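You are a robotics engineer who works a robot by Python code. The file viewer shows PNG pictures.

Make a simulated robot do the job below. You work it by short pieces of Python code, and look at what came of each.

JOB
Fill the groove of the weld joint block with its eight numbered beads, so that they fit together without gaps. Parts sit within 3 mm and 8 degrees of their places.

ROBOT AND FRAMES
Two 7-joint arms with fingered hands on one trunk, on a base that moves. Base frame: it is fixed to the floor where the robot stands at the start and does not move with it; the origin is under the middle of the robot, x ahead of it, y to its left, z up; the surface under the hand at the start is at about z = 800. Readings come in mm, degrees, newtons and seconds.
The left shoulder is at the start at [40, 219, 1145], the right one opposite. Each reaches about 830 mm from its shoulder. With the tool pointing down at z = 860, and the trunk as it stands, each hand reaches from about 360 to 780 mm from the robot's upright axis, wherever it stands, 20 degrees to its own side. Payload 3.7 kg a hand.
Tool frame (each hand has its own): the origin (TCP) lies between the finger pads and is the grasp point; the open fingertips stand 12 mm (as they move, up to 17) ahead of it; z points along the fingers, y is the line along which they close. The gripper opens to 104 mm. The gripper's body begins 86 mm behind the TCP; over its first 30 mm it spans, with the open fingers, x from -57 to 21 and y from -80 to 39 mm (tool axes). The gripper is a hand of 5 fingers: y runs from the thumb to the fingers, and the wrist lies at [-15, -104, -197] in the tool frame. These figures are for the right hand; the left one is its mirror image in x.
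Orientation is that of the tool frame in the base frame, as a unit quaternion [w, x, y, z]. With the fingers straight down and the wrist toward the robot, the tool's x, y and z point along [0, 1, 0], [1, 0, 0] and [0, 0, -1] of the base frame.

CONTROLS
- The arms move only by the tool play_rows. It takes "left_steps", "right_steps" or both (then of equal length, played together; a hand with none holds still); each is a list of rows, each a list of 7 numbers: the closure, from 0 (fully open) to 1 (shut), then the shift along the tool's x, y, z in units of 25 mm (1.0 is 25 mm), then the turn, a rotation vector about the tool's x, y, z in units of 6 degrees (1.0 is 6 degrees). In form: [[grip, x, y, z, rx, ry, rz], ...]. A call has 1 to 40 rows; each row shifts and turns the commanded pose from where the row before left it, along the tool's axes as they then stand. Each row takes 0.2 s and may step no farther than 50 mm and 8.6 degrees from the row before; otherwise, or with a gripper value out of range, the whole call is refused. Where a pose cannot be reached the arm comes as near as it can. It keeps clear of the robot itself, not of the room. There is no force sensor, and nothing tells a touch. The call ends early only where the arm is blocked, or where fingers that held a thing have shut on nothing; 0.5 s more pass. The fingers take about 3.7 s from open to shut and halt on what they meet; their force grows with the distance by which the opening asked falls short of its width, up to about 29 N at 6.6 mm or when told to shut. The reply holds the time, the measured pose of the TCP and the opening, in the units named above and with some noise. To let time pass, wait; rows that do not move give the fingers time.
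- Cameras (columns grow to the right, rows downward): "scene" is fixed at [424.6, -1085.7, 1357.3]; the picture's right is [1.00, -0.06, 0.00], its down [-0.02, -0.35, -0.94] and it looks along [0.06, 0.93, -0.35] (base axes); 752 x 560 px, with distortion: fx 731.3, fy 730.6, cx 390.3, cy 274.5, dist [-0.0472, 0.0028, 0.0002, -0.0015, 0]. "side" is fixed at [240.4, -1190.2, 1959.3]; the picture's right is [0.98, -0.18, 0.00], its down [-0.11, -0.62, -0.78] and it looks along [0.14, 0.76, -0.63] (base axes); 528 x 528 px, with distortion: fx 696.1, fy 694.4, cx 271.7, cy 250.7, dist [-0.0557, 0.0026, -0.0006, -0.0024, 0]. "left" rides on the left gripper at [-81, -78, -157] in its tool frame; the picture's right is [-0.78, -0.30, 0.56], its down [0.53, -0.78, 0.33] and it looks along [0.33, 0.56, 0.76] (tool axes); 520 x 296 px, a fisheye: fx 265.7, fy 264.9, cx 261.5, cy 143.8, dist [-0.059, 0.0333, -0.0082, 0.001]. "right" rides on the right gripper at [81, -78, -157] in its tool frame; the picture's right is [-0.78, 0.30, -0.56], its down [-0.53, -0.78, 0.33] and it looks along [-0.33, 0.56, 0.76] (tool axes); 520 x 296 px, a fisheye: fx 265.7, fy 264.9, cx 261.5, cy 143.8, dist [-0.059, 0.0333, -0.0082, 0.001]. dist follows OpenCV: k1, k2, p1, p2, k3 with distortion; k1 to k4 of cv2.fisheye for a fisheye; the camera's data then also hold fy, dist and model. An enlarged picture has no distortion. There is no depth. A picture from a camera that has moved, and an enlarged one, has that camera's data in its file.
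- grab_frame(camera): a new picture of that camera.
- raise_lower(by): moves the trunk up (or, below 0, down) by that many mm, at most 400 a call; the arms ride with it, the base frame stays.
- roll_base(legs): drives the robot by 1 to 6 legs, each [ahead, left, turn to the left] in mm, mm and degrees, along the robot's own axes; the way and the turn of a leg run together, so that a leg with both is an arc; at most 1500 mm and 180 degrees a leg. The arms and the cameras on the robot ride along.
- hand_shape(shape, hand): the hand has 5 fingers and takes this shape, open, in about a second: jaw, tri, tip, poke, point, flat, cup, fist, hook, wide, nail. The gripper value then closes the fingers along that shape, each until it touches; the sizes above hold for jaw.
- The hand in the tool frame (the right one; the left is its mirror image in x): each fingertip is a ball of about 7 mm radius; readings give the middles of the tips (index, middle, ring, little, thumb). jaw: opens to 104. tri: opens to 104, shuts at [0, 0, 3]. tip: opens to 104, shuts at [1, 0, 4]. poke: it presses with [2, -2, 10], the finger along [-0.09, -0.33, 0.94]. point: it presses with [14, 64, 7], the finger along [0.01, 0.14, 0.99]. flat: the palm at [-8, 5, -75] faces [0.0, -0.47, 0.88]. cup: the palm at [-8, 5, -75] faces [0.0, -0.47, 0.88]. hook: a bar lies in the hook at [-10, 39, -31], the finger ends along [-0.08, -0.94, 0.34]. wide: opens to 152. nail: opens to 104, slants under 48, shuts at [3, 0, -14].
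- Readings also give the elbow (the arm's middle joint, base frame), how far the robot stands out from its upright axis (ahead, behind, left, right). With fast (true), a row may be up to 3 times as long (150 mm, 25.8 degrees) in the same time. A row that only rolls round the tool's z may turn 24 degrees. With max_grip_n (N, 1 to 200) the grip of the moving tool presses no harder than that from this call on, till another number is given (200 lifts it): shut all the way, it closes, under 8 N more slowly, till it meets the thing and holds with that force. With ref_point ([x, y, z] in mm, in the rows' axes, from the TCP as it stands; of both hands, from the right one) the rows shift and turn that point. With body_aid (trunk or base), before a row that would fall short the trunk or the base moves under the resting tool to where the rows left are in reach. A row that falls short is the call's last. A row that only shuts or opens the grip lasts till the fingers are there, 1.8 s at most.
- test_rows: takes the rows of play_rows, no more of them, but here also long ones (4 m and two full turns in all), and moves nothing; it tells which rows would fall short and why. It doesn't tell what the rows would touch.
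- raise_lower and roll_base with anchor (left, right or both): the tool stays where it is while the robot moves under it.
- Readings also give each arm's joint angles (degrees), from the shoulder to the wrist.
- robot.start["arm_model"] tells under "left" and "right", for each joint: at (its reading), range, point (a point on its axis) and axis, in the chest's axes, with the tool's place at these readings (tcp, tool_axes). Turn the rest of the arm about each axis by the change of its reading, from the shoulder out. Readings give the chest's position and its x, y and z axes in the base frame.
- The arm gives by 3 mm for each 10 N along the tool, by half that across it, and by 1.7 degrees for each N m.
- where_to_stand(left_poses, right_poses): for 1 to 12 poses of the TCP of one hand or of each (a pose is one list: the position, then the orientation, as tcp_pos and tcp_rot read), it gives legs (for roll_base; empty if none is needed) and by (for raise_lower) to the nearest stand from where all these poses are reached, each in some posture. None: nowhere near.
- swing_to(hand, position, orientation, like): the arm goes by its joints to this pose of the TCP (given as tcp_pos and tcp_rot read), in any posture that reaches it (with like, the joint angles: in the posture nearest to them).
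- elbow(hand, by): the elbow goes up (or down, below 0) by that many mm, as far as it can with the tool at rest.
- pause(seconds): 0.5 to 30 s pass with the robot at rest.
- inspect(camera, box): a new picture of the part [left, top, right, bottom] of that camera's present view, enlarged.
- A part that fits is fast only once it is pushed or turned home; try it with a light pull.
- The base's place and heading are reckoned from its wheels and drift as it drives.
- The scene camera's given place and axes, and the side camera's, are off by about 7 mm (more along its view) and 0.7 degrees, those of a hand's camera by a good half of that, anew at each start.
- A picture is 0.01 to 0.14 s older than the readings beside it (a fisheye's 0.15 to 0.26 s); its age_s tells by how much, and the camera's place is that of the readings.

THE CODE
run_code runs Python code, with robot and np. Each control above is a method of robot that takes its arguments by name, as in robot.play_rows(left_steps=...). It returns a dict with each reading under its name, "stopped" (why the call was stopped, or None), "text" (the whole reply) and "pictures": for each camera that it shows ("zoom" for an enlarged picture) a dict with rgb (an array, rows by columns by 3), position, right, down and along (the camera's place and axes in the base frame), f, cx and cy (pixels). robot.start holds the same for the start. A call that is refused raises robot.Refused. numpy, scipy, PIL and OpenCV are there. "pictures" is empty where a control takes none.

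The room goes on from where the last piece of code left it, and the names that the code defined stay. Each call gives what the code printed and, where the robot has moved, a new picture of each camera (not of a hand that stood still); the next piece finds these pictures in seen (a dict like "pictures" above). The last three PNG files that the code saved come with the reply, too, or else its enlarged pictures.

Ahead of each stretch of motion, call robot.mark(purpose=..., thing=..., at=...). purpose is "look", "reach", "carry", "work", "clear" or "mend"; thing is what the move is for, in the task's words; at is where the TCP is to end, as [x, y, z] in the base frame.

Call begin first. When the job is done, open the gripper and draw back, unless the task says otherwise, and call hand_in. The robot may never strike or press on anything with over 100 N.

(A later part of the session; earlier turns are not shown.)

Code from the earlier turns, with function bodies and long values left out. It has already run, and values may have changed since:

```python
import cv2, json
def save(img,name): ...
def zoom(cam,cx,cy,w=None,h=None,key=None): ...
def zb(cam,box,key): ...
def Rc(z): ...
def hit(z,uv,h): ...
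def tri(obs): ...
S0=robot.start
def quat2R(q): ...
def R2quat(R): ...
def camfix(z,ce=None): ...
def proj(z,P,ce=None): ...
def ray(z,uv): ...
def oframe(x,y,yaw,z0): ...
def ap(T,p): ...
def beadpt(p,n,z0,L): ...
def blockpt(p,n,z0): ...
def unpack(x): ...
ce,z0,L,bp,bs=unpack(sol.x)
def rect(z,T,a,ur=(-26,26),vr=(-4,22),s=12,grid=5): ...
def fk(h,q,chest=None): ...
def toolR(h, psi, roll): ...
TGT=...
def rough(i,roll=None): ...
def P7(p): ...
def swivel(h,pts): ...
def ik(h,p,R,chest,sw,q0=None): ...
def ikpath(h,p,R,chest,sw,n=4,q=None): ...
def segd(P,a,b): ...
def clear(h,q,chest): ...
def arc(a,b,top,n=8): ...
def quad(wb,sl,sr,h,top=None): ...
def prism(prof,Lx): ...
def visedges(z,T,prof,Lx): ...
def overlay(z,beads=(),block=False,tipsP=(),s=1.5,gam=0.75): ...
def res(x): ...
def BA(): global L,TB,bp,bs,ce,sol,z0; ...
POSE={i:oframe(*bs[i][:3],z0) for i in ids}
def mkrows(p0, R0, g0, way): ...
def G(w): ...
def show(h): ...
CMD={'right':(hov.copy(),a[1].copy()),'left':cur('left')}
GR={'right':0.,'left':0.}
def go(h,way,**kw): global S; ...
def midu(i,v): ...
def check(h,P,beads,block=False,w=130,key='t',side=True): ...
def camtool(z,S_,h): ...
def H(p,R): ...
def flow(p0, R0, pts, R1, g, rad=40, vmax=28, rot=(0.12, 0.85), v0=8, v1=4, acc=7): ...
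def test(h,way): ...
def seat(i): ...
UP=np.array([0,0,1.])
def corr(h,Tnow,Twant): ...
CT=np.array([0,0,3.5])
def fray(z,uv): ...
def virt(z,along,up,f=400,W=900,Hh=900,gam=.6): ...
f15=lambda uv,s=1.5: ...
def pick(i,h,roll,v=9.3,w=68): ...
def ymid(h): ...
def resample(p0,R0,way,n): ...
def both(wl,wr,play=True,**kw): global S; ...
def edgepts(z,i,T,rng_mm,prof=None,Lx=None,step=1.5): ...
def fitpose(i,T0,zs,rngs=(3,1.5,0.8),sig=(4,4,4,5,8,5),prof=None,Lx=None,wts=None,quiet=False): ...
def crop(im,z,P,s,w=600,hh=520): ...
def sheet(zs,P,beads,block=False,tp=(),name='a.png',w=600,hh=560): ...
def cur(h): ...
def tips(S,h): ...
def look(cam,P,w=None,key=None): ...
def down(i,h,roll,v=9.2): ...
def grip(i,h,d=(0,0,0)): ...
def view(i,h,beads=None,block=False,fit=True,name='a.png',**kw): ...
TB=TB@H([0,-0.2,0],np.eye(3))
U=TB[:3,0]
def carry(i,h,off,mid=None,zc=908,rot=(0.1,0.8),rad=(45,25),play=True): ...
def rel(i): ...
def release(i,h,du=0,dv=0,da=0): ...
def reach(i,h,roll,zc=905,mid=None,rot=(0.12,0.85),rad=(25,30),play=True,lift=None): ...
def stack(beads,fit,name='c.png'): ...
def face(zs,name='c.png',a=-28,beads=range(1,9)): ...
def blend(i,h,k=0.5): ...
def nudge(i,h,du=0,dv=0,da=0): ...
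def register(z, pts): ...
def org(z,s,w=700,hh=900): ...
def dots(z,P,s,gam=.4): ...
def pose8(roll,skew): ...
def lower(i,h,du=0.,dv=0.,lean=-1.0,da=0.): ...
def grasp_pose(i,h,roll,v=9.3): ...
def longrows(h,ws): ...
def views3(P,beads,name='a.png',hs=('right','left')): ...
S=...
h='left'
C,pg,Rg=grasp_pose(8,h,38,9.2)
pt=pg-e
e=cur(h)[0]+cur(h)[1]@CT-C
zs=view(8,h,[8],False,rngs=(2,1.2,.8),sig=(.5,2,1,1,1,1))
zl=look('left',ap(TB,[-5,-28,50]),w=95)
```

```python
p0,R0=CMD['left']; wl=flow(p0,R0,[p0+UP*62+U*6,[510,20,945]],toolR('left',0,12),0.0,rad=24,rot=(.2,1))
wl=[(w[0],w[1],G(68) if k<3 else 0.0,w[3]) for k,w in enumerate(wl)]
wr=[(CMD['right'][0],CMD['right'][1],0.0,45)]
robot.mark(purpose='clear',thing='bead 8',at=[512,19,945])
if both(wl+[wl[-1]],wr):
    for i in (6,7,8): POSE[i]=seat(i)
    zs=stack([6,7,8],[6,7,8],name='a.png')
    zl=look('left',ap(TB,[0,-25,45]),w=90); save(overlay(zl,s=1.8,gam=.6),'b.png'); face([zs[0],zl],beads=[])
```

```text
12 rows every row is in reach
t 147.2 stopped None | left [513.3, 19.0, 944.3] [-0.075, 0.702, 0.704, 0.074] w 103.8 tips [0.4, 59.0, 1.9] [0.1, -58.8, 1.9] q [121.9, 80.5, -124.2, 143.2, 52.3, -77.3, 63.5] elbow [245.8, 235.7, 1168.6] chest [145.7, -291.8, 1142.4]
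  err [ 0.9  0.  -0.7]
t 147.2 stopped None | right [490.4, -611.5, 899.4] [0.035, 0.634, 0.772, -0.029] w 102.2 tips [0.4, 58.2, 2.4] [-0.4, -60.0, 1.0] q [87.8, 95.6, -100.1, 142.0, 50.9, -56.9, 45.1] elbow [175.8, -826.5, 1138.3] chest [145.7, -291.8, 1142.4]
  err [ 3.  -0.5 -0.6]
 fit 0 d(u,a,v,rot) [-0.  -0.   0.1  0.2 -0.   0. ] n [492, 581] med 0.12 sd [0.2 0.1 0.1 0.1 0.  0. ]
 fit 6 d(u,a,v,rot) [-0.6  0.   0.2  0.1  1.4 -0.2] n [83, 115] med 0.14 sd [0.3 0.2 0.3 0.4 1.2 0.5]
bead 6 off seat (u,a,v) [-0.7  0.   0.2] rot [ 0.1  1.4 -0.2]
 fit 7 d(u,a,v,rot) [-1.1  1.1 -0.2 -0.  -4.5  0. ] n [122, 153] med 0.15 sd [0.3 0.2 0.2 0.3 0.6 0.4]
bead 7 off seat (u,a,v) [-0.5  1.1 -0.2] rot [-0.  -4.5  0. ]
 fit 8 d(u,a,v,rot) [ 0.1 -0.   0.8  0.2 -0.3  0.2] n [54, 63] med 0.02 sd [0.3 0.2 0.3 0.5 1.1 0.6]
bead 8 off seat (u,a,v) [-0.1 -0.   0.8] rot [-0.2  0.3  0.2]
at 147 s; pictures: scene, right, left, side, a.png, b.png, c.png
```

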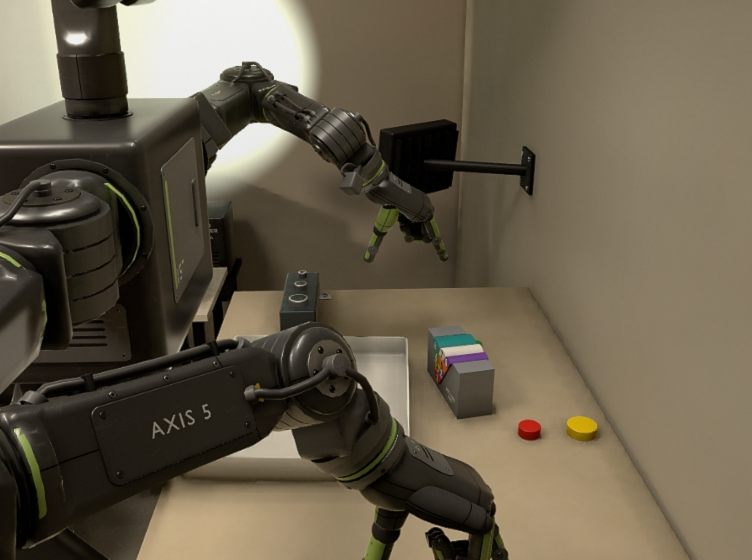

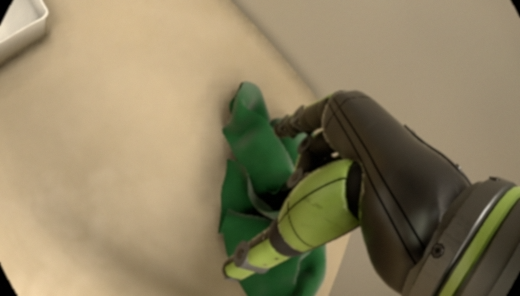

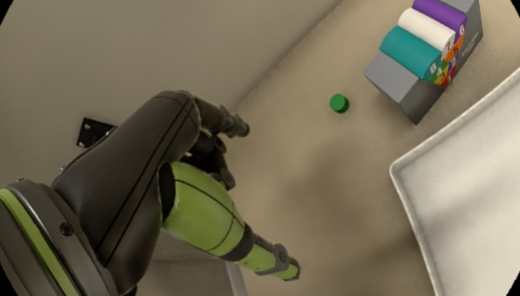

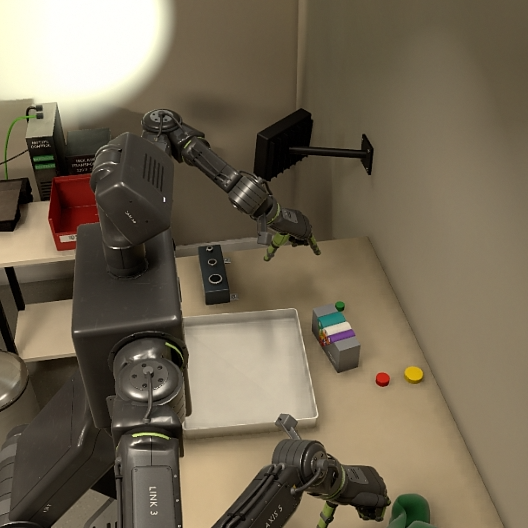

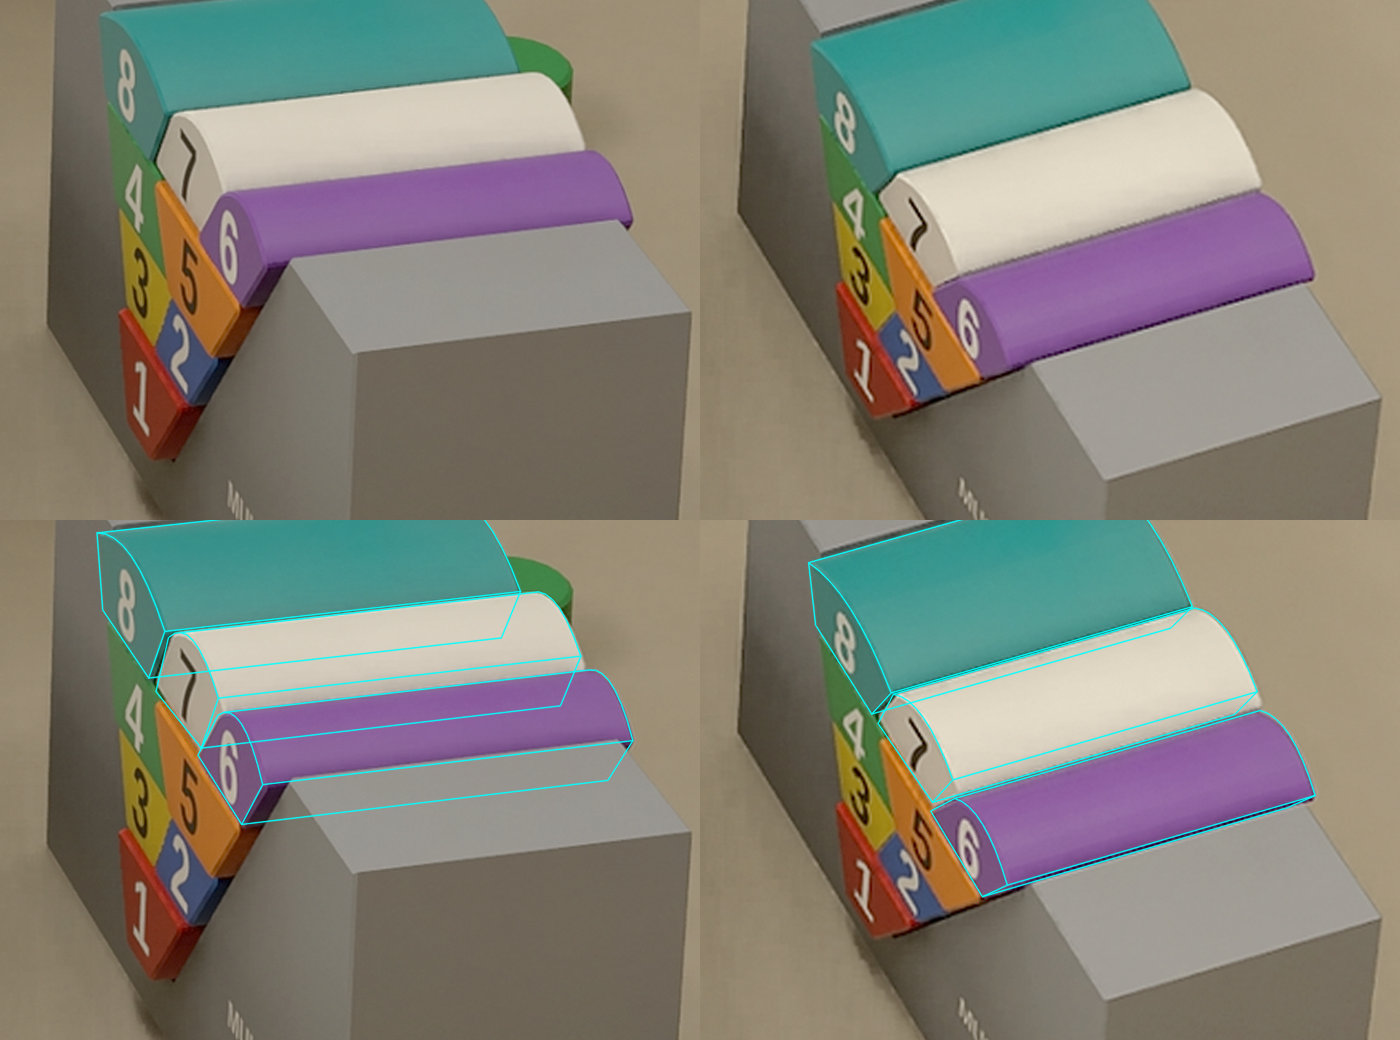

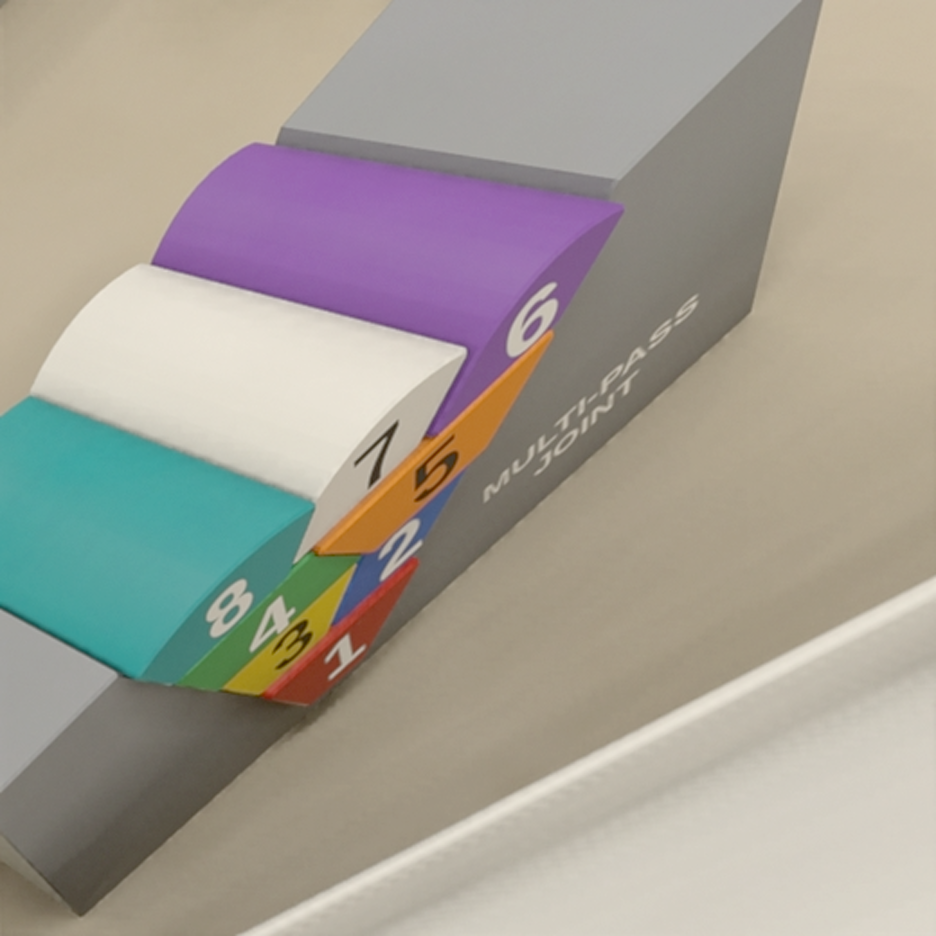

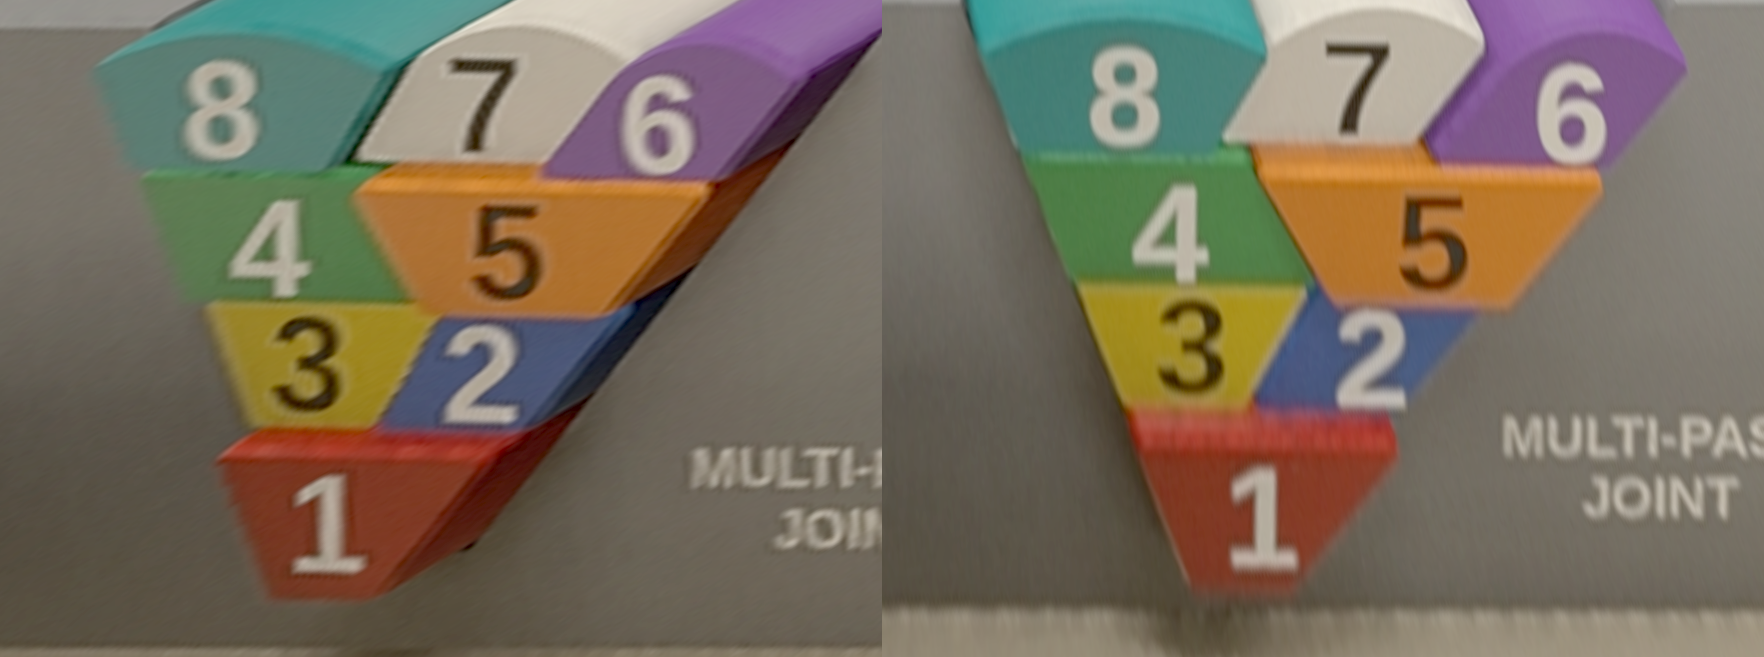

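```python
P=ap(TB,[-18,-28,58]); z=look('scene',P); z2=look('side',P); z3=look('left',P,w=50)
save(np.hstack([crop(overlay(z,s=4,gam=.65),z,P,4,600,800),crop(overlay(z2,s=5.5,gam=.65),z2,P,5.5,600,800),crop(overlay(z3,s=2.4,gam=.6),z3,P,2.4,700,800)]),'a.png')
zl=register(look('left',ap(TB,[0,-25,45]),w=90),[(blockpt(bp,n,z0),f15(uv,1.8)) for n,uv in {'ni+':(280,127),'ni-':(615,180),'fi-':(122,679),'fb-':(81,916),'nb-':(752,309)}.items()])
for i in (6,7,8): POSE[i]=fitpose(i,seat(i),[z,z2,zl],rngs=(1.5,.8),sig=(2,2,2,1,1,1)); rel(i)
print('green',hit(look('side',[617,-29,816]),(264,264),816))
g0=S0['pictures']['side']['rgb']; g1=robot.grab_frame(camera='side')['pictures']['side']['rgb']
save(cv2.resize(np.hstack([g0[90:,150:470],g1[90:,150:470]]),None,fx=2,fy=2),'b.png')
```

```text
reg [-0.7  0.3  2.2  0.2  0.4 -0.4] [ 0.7 -0.1  1.1 -0.1 -2.4 -0.1  2.2  0.3 -1.3  0. ]
 fit 6 d(u,a,v,rot) [ 0.3 -0.2  1.  -0.1  1.8 -0.1] n [86, 116, 79] med 0.1 sd [0.1 0.1 0.1 0.2 1.  0.2]
bead 6 off seat (u,a,v) [ 0.1 -0.2  1. ] rot [-0.1  1.8 -0.1]
 fit 7 d(u,a,v,rot) [-0.1  0.8  0.5 -0.1 -3.4 -0. ] n [118, 150, 73] med 0.19 sd [0.1 0.1 0.1 0.3 0.5 0.3]
bead 7 off seat (u,a,v) [0.3 0.8 0.6] rot [-0.1 -3.4 -0. ]
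 fit 8 d(u,a,v,rot) [-0.  -0.   1.2  0.4  1.3 -0. ] n [56, 63, 94] med 0.1 sd [0.1 0.2 0.2 0.3 1.1 0.3]
bead 8 off seat (u,a,v) [ 0.2 -0.   1.2] rot [-0.4 -1.3 -0. ]
green [617.8 -29.5 816. ]
at 147 s; pictures: a.png, b.png
```

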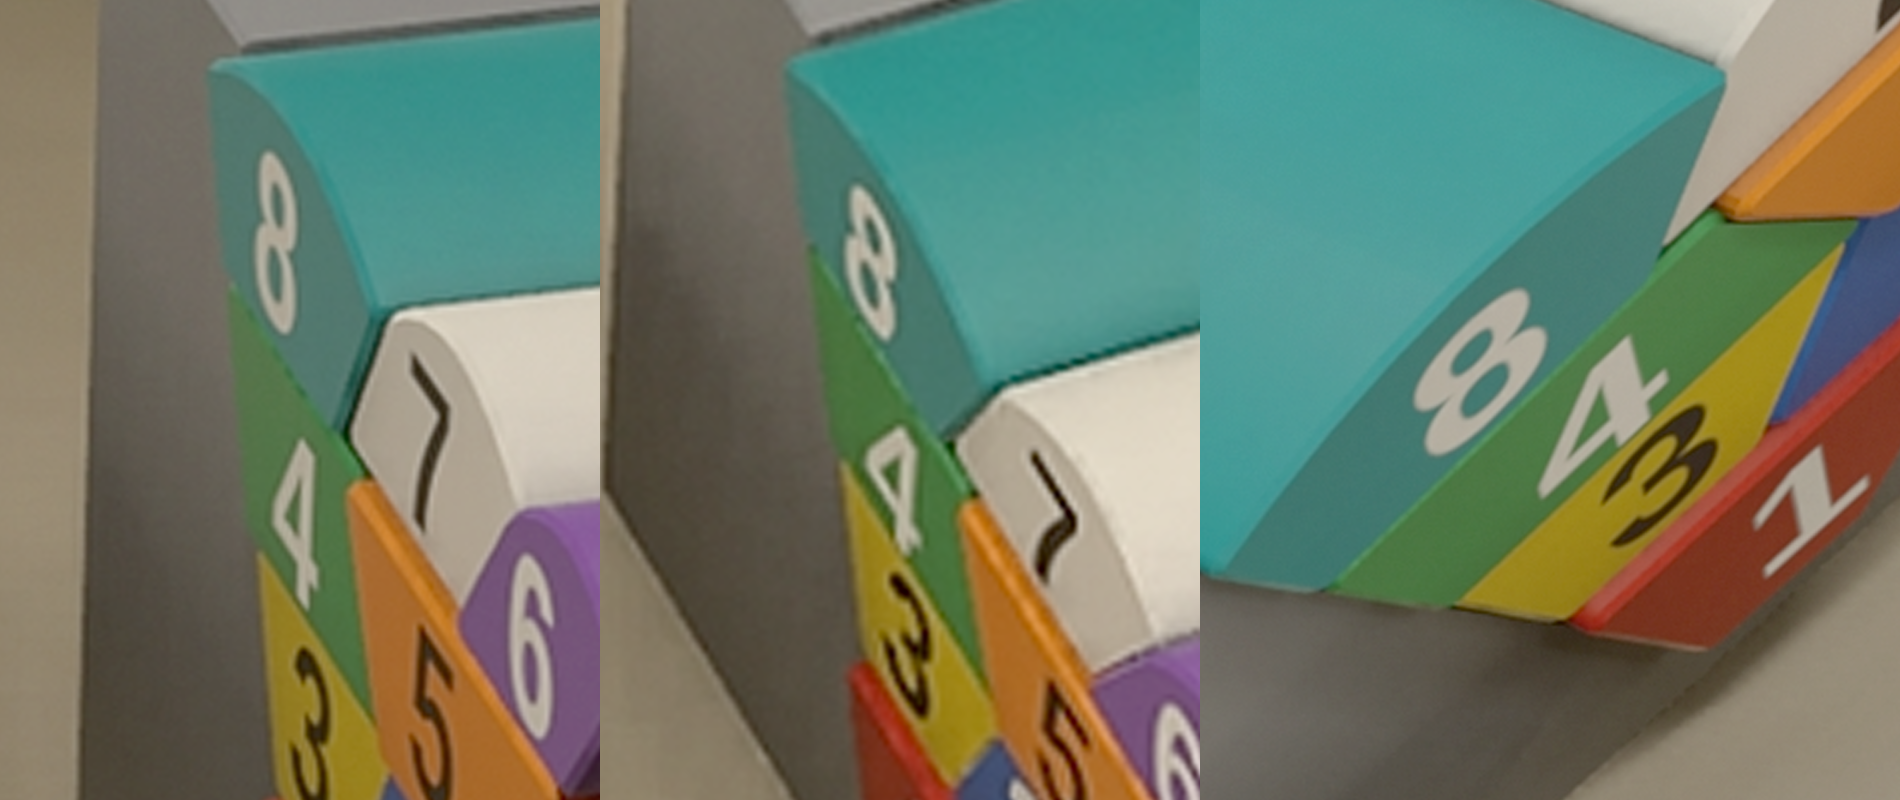

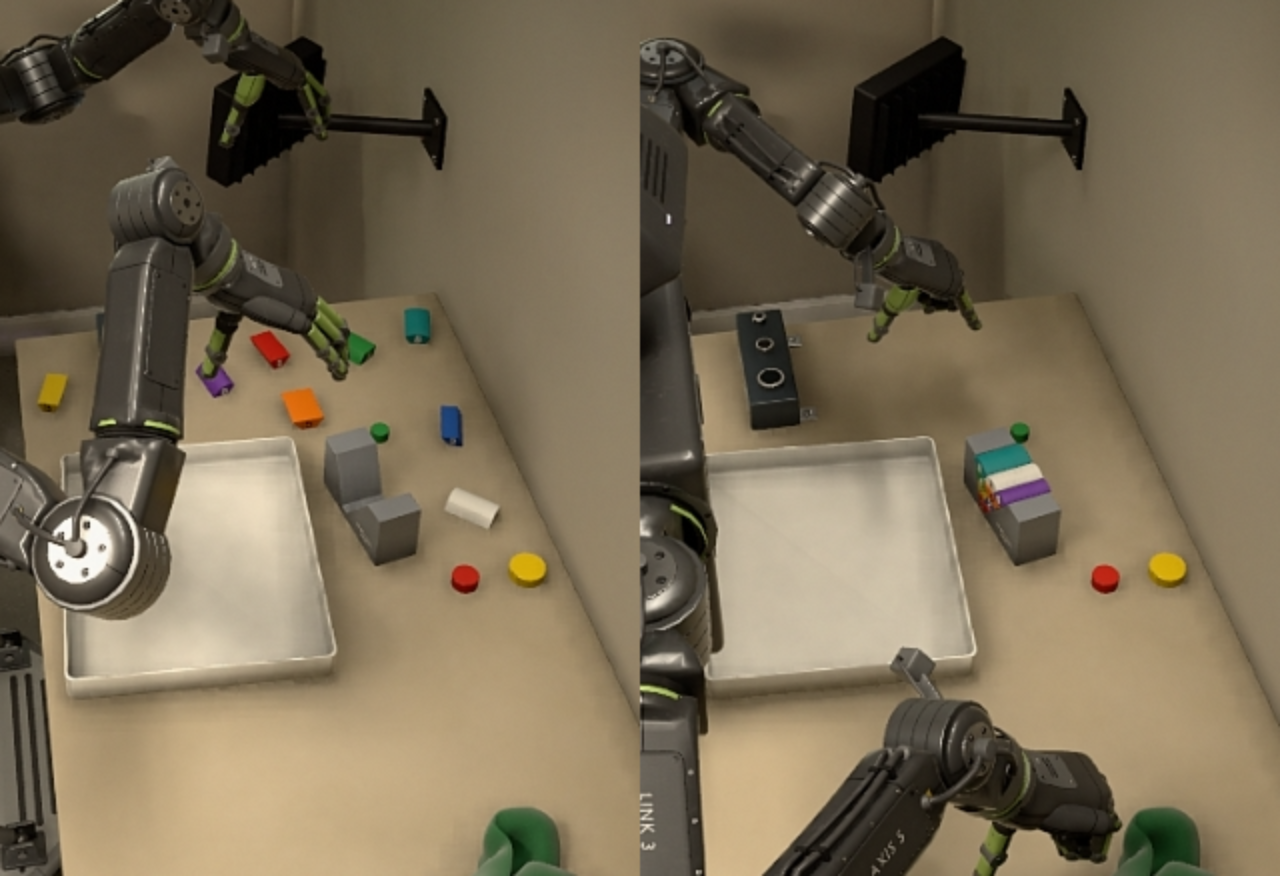

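Request:
hand_in()

```text
Handed in.
```

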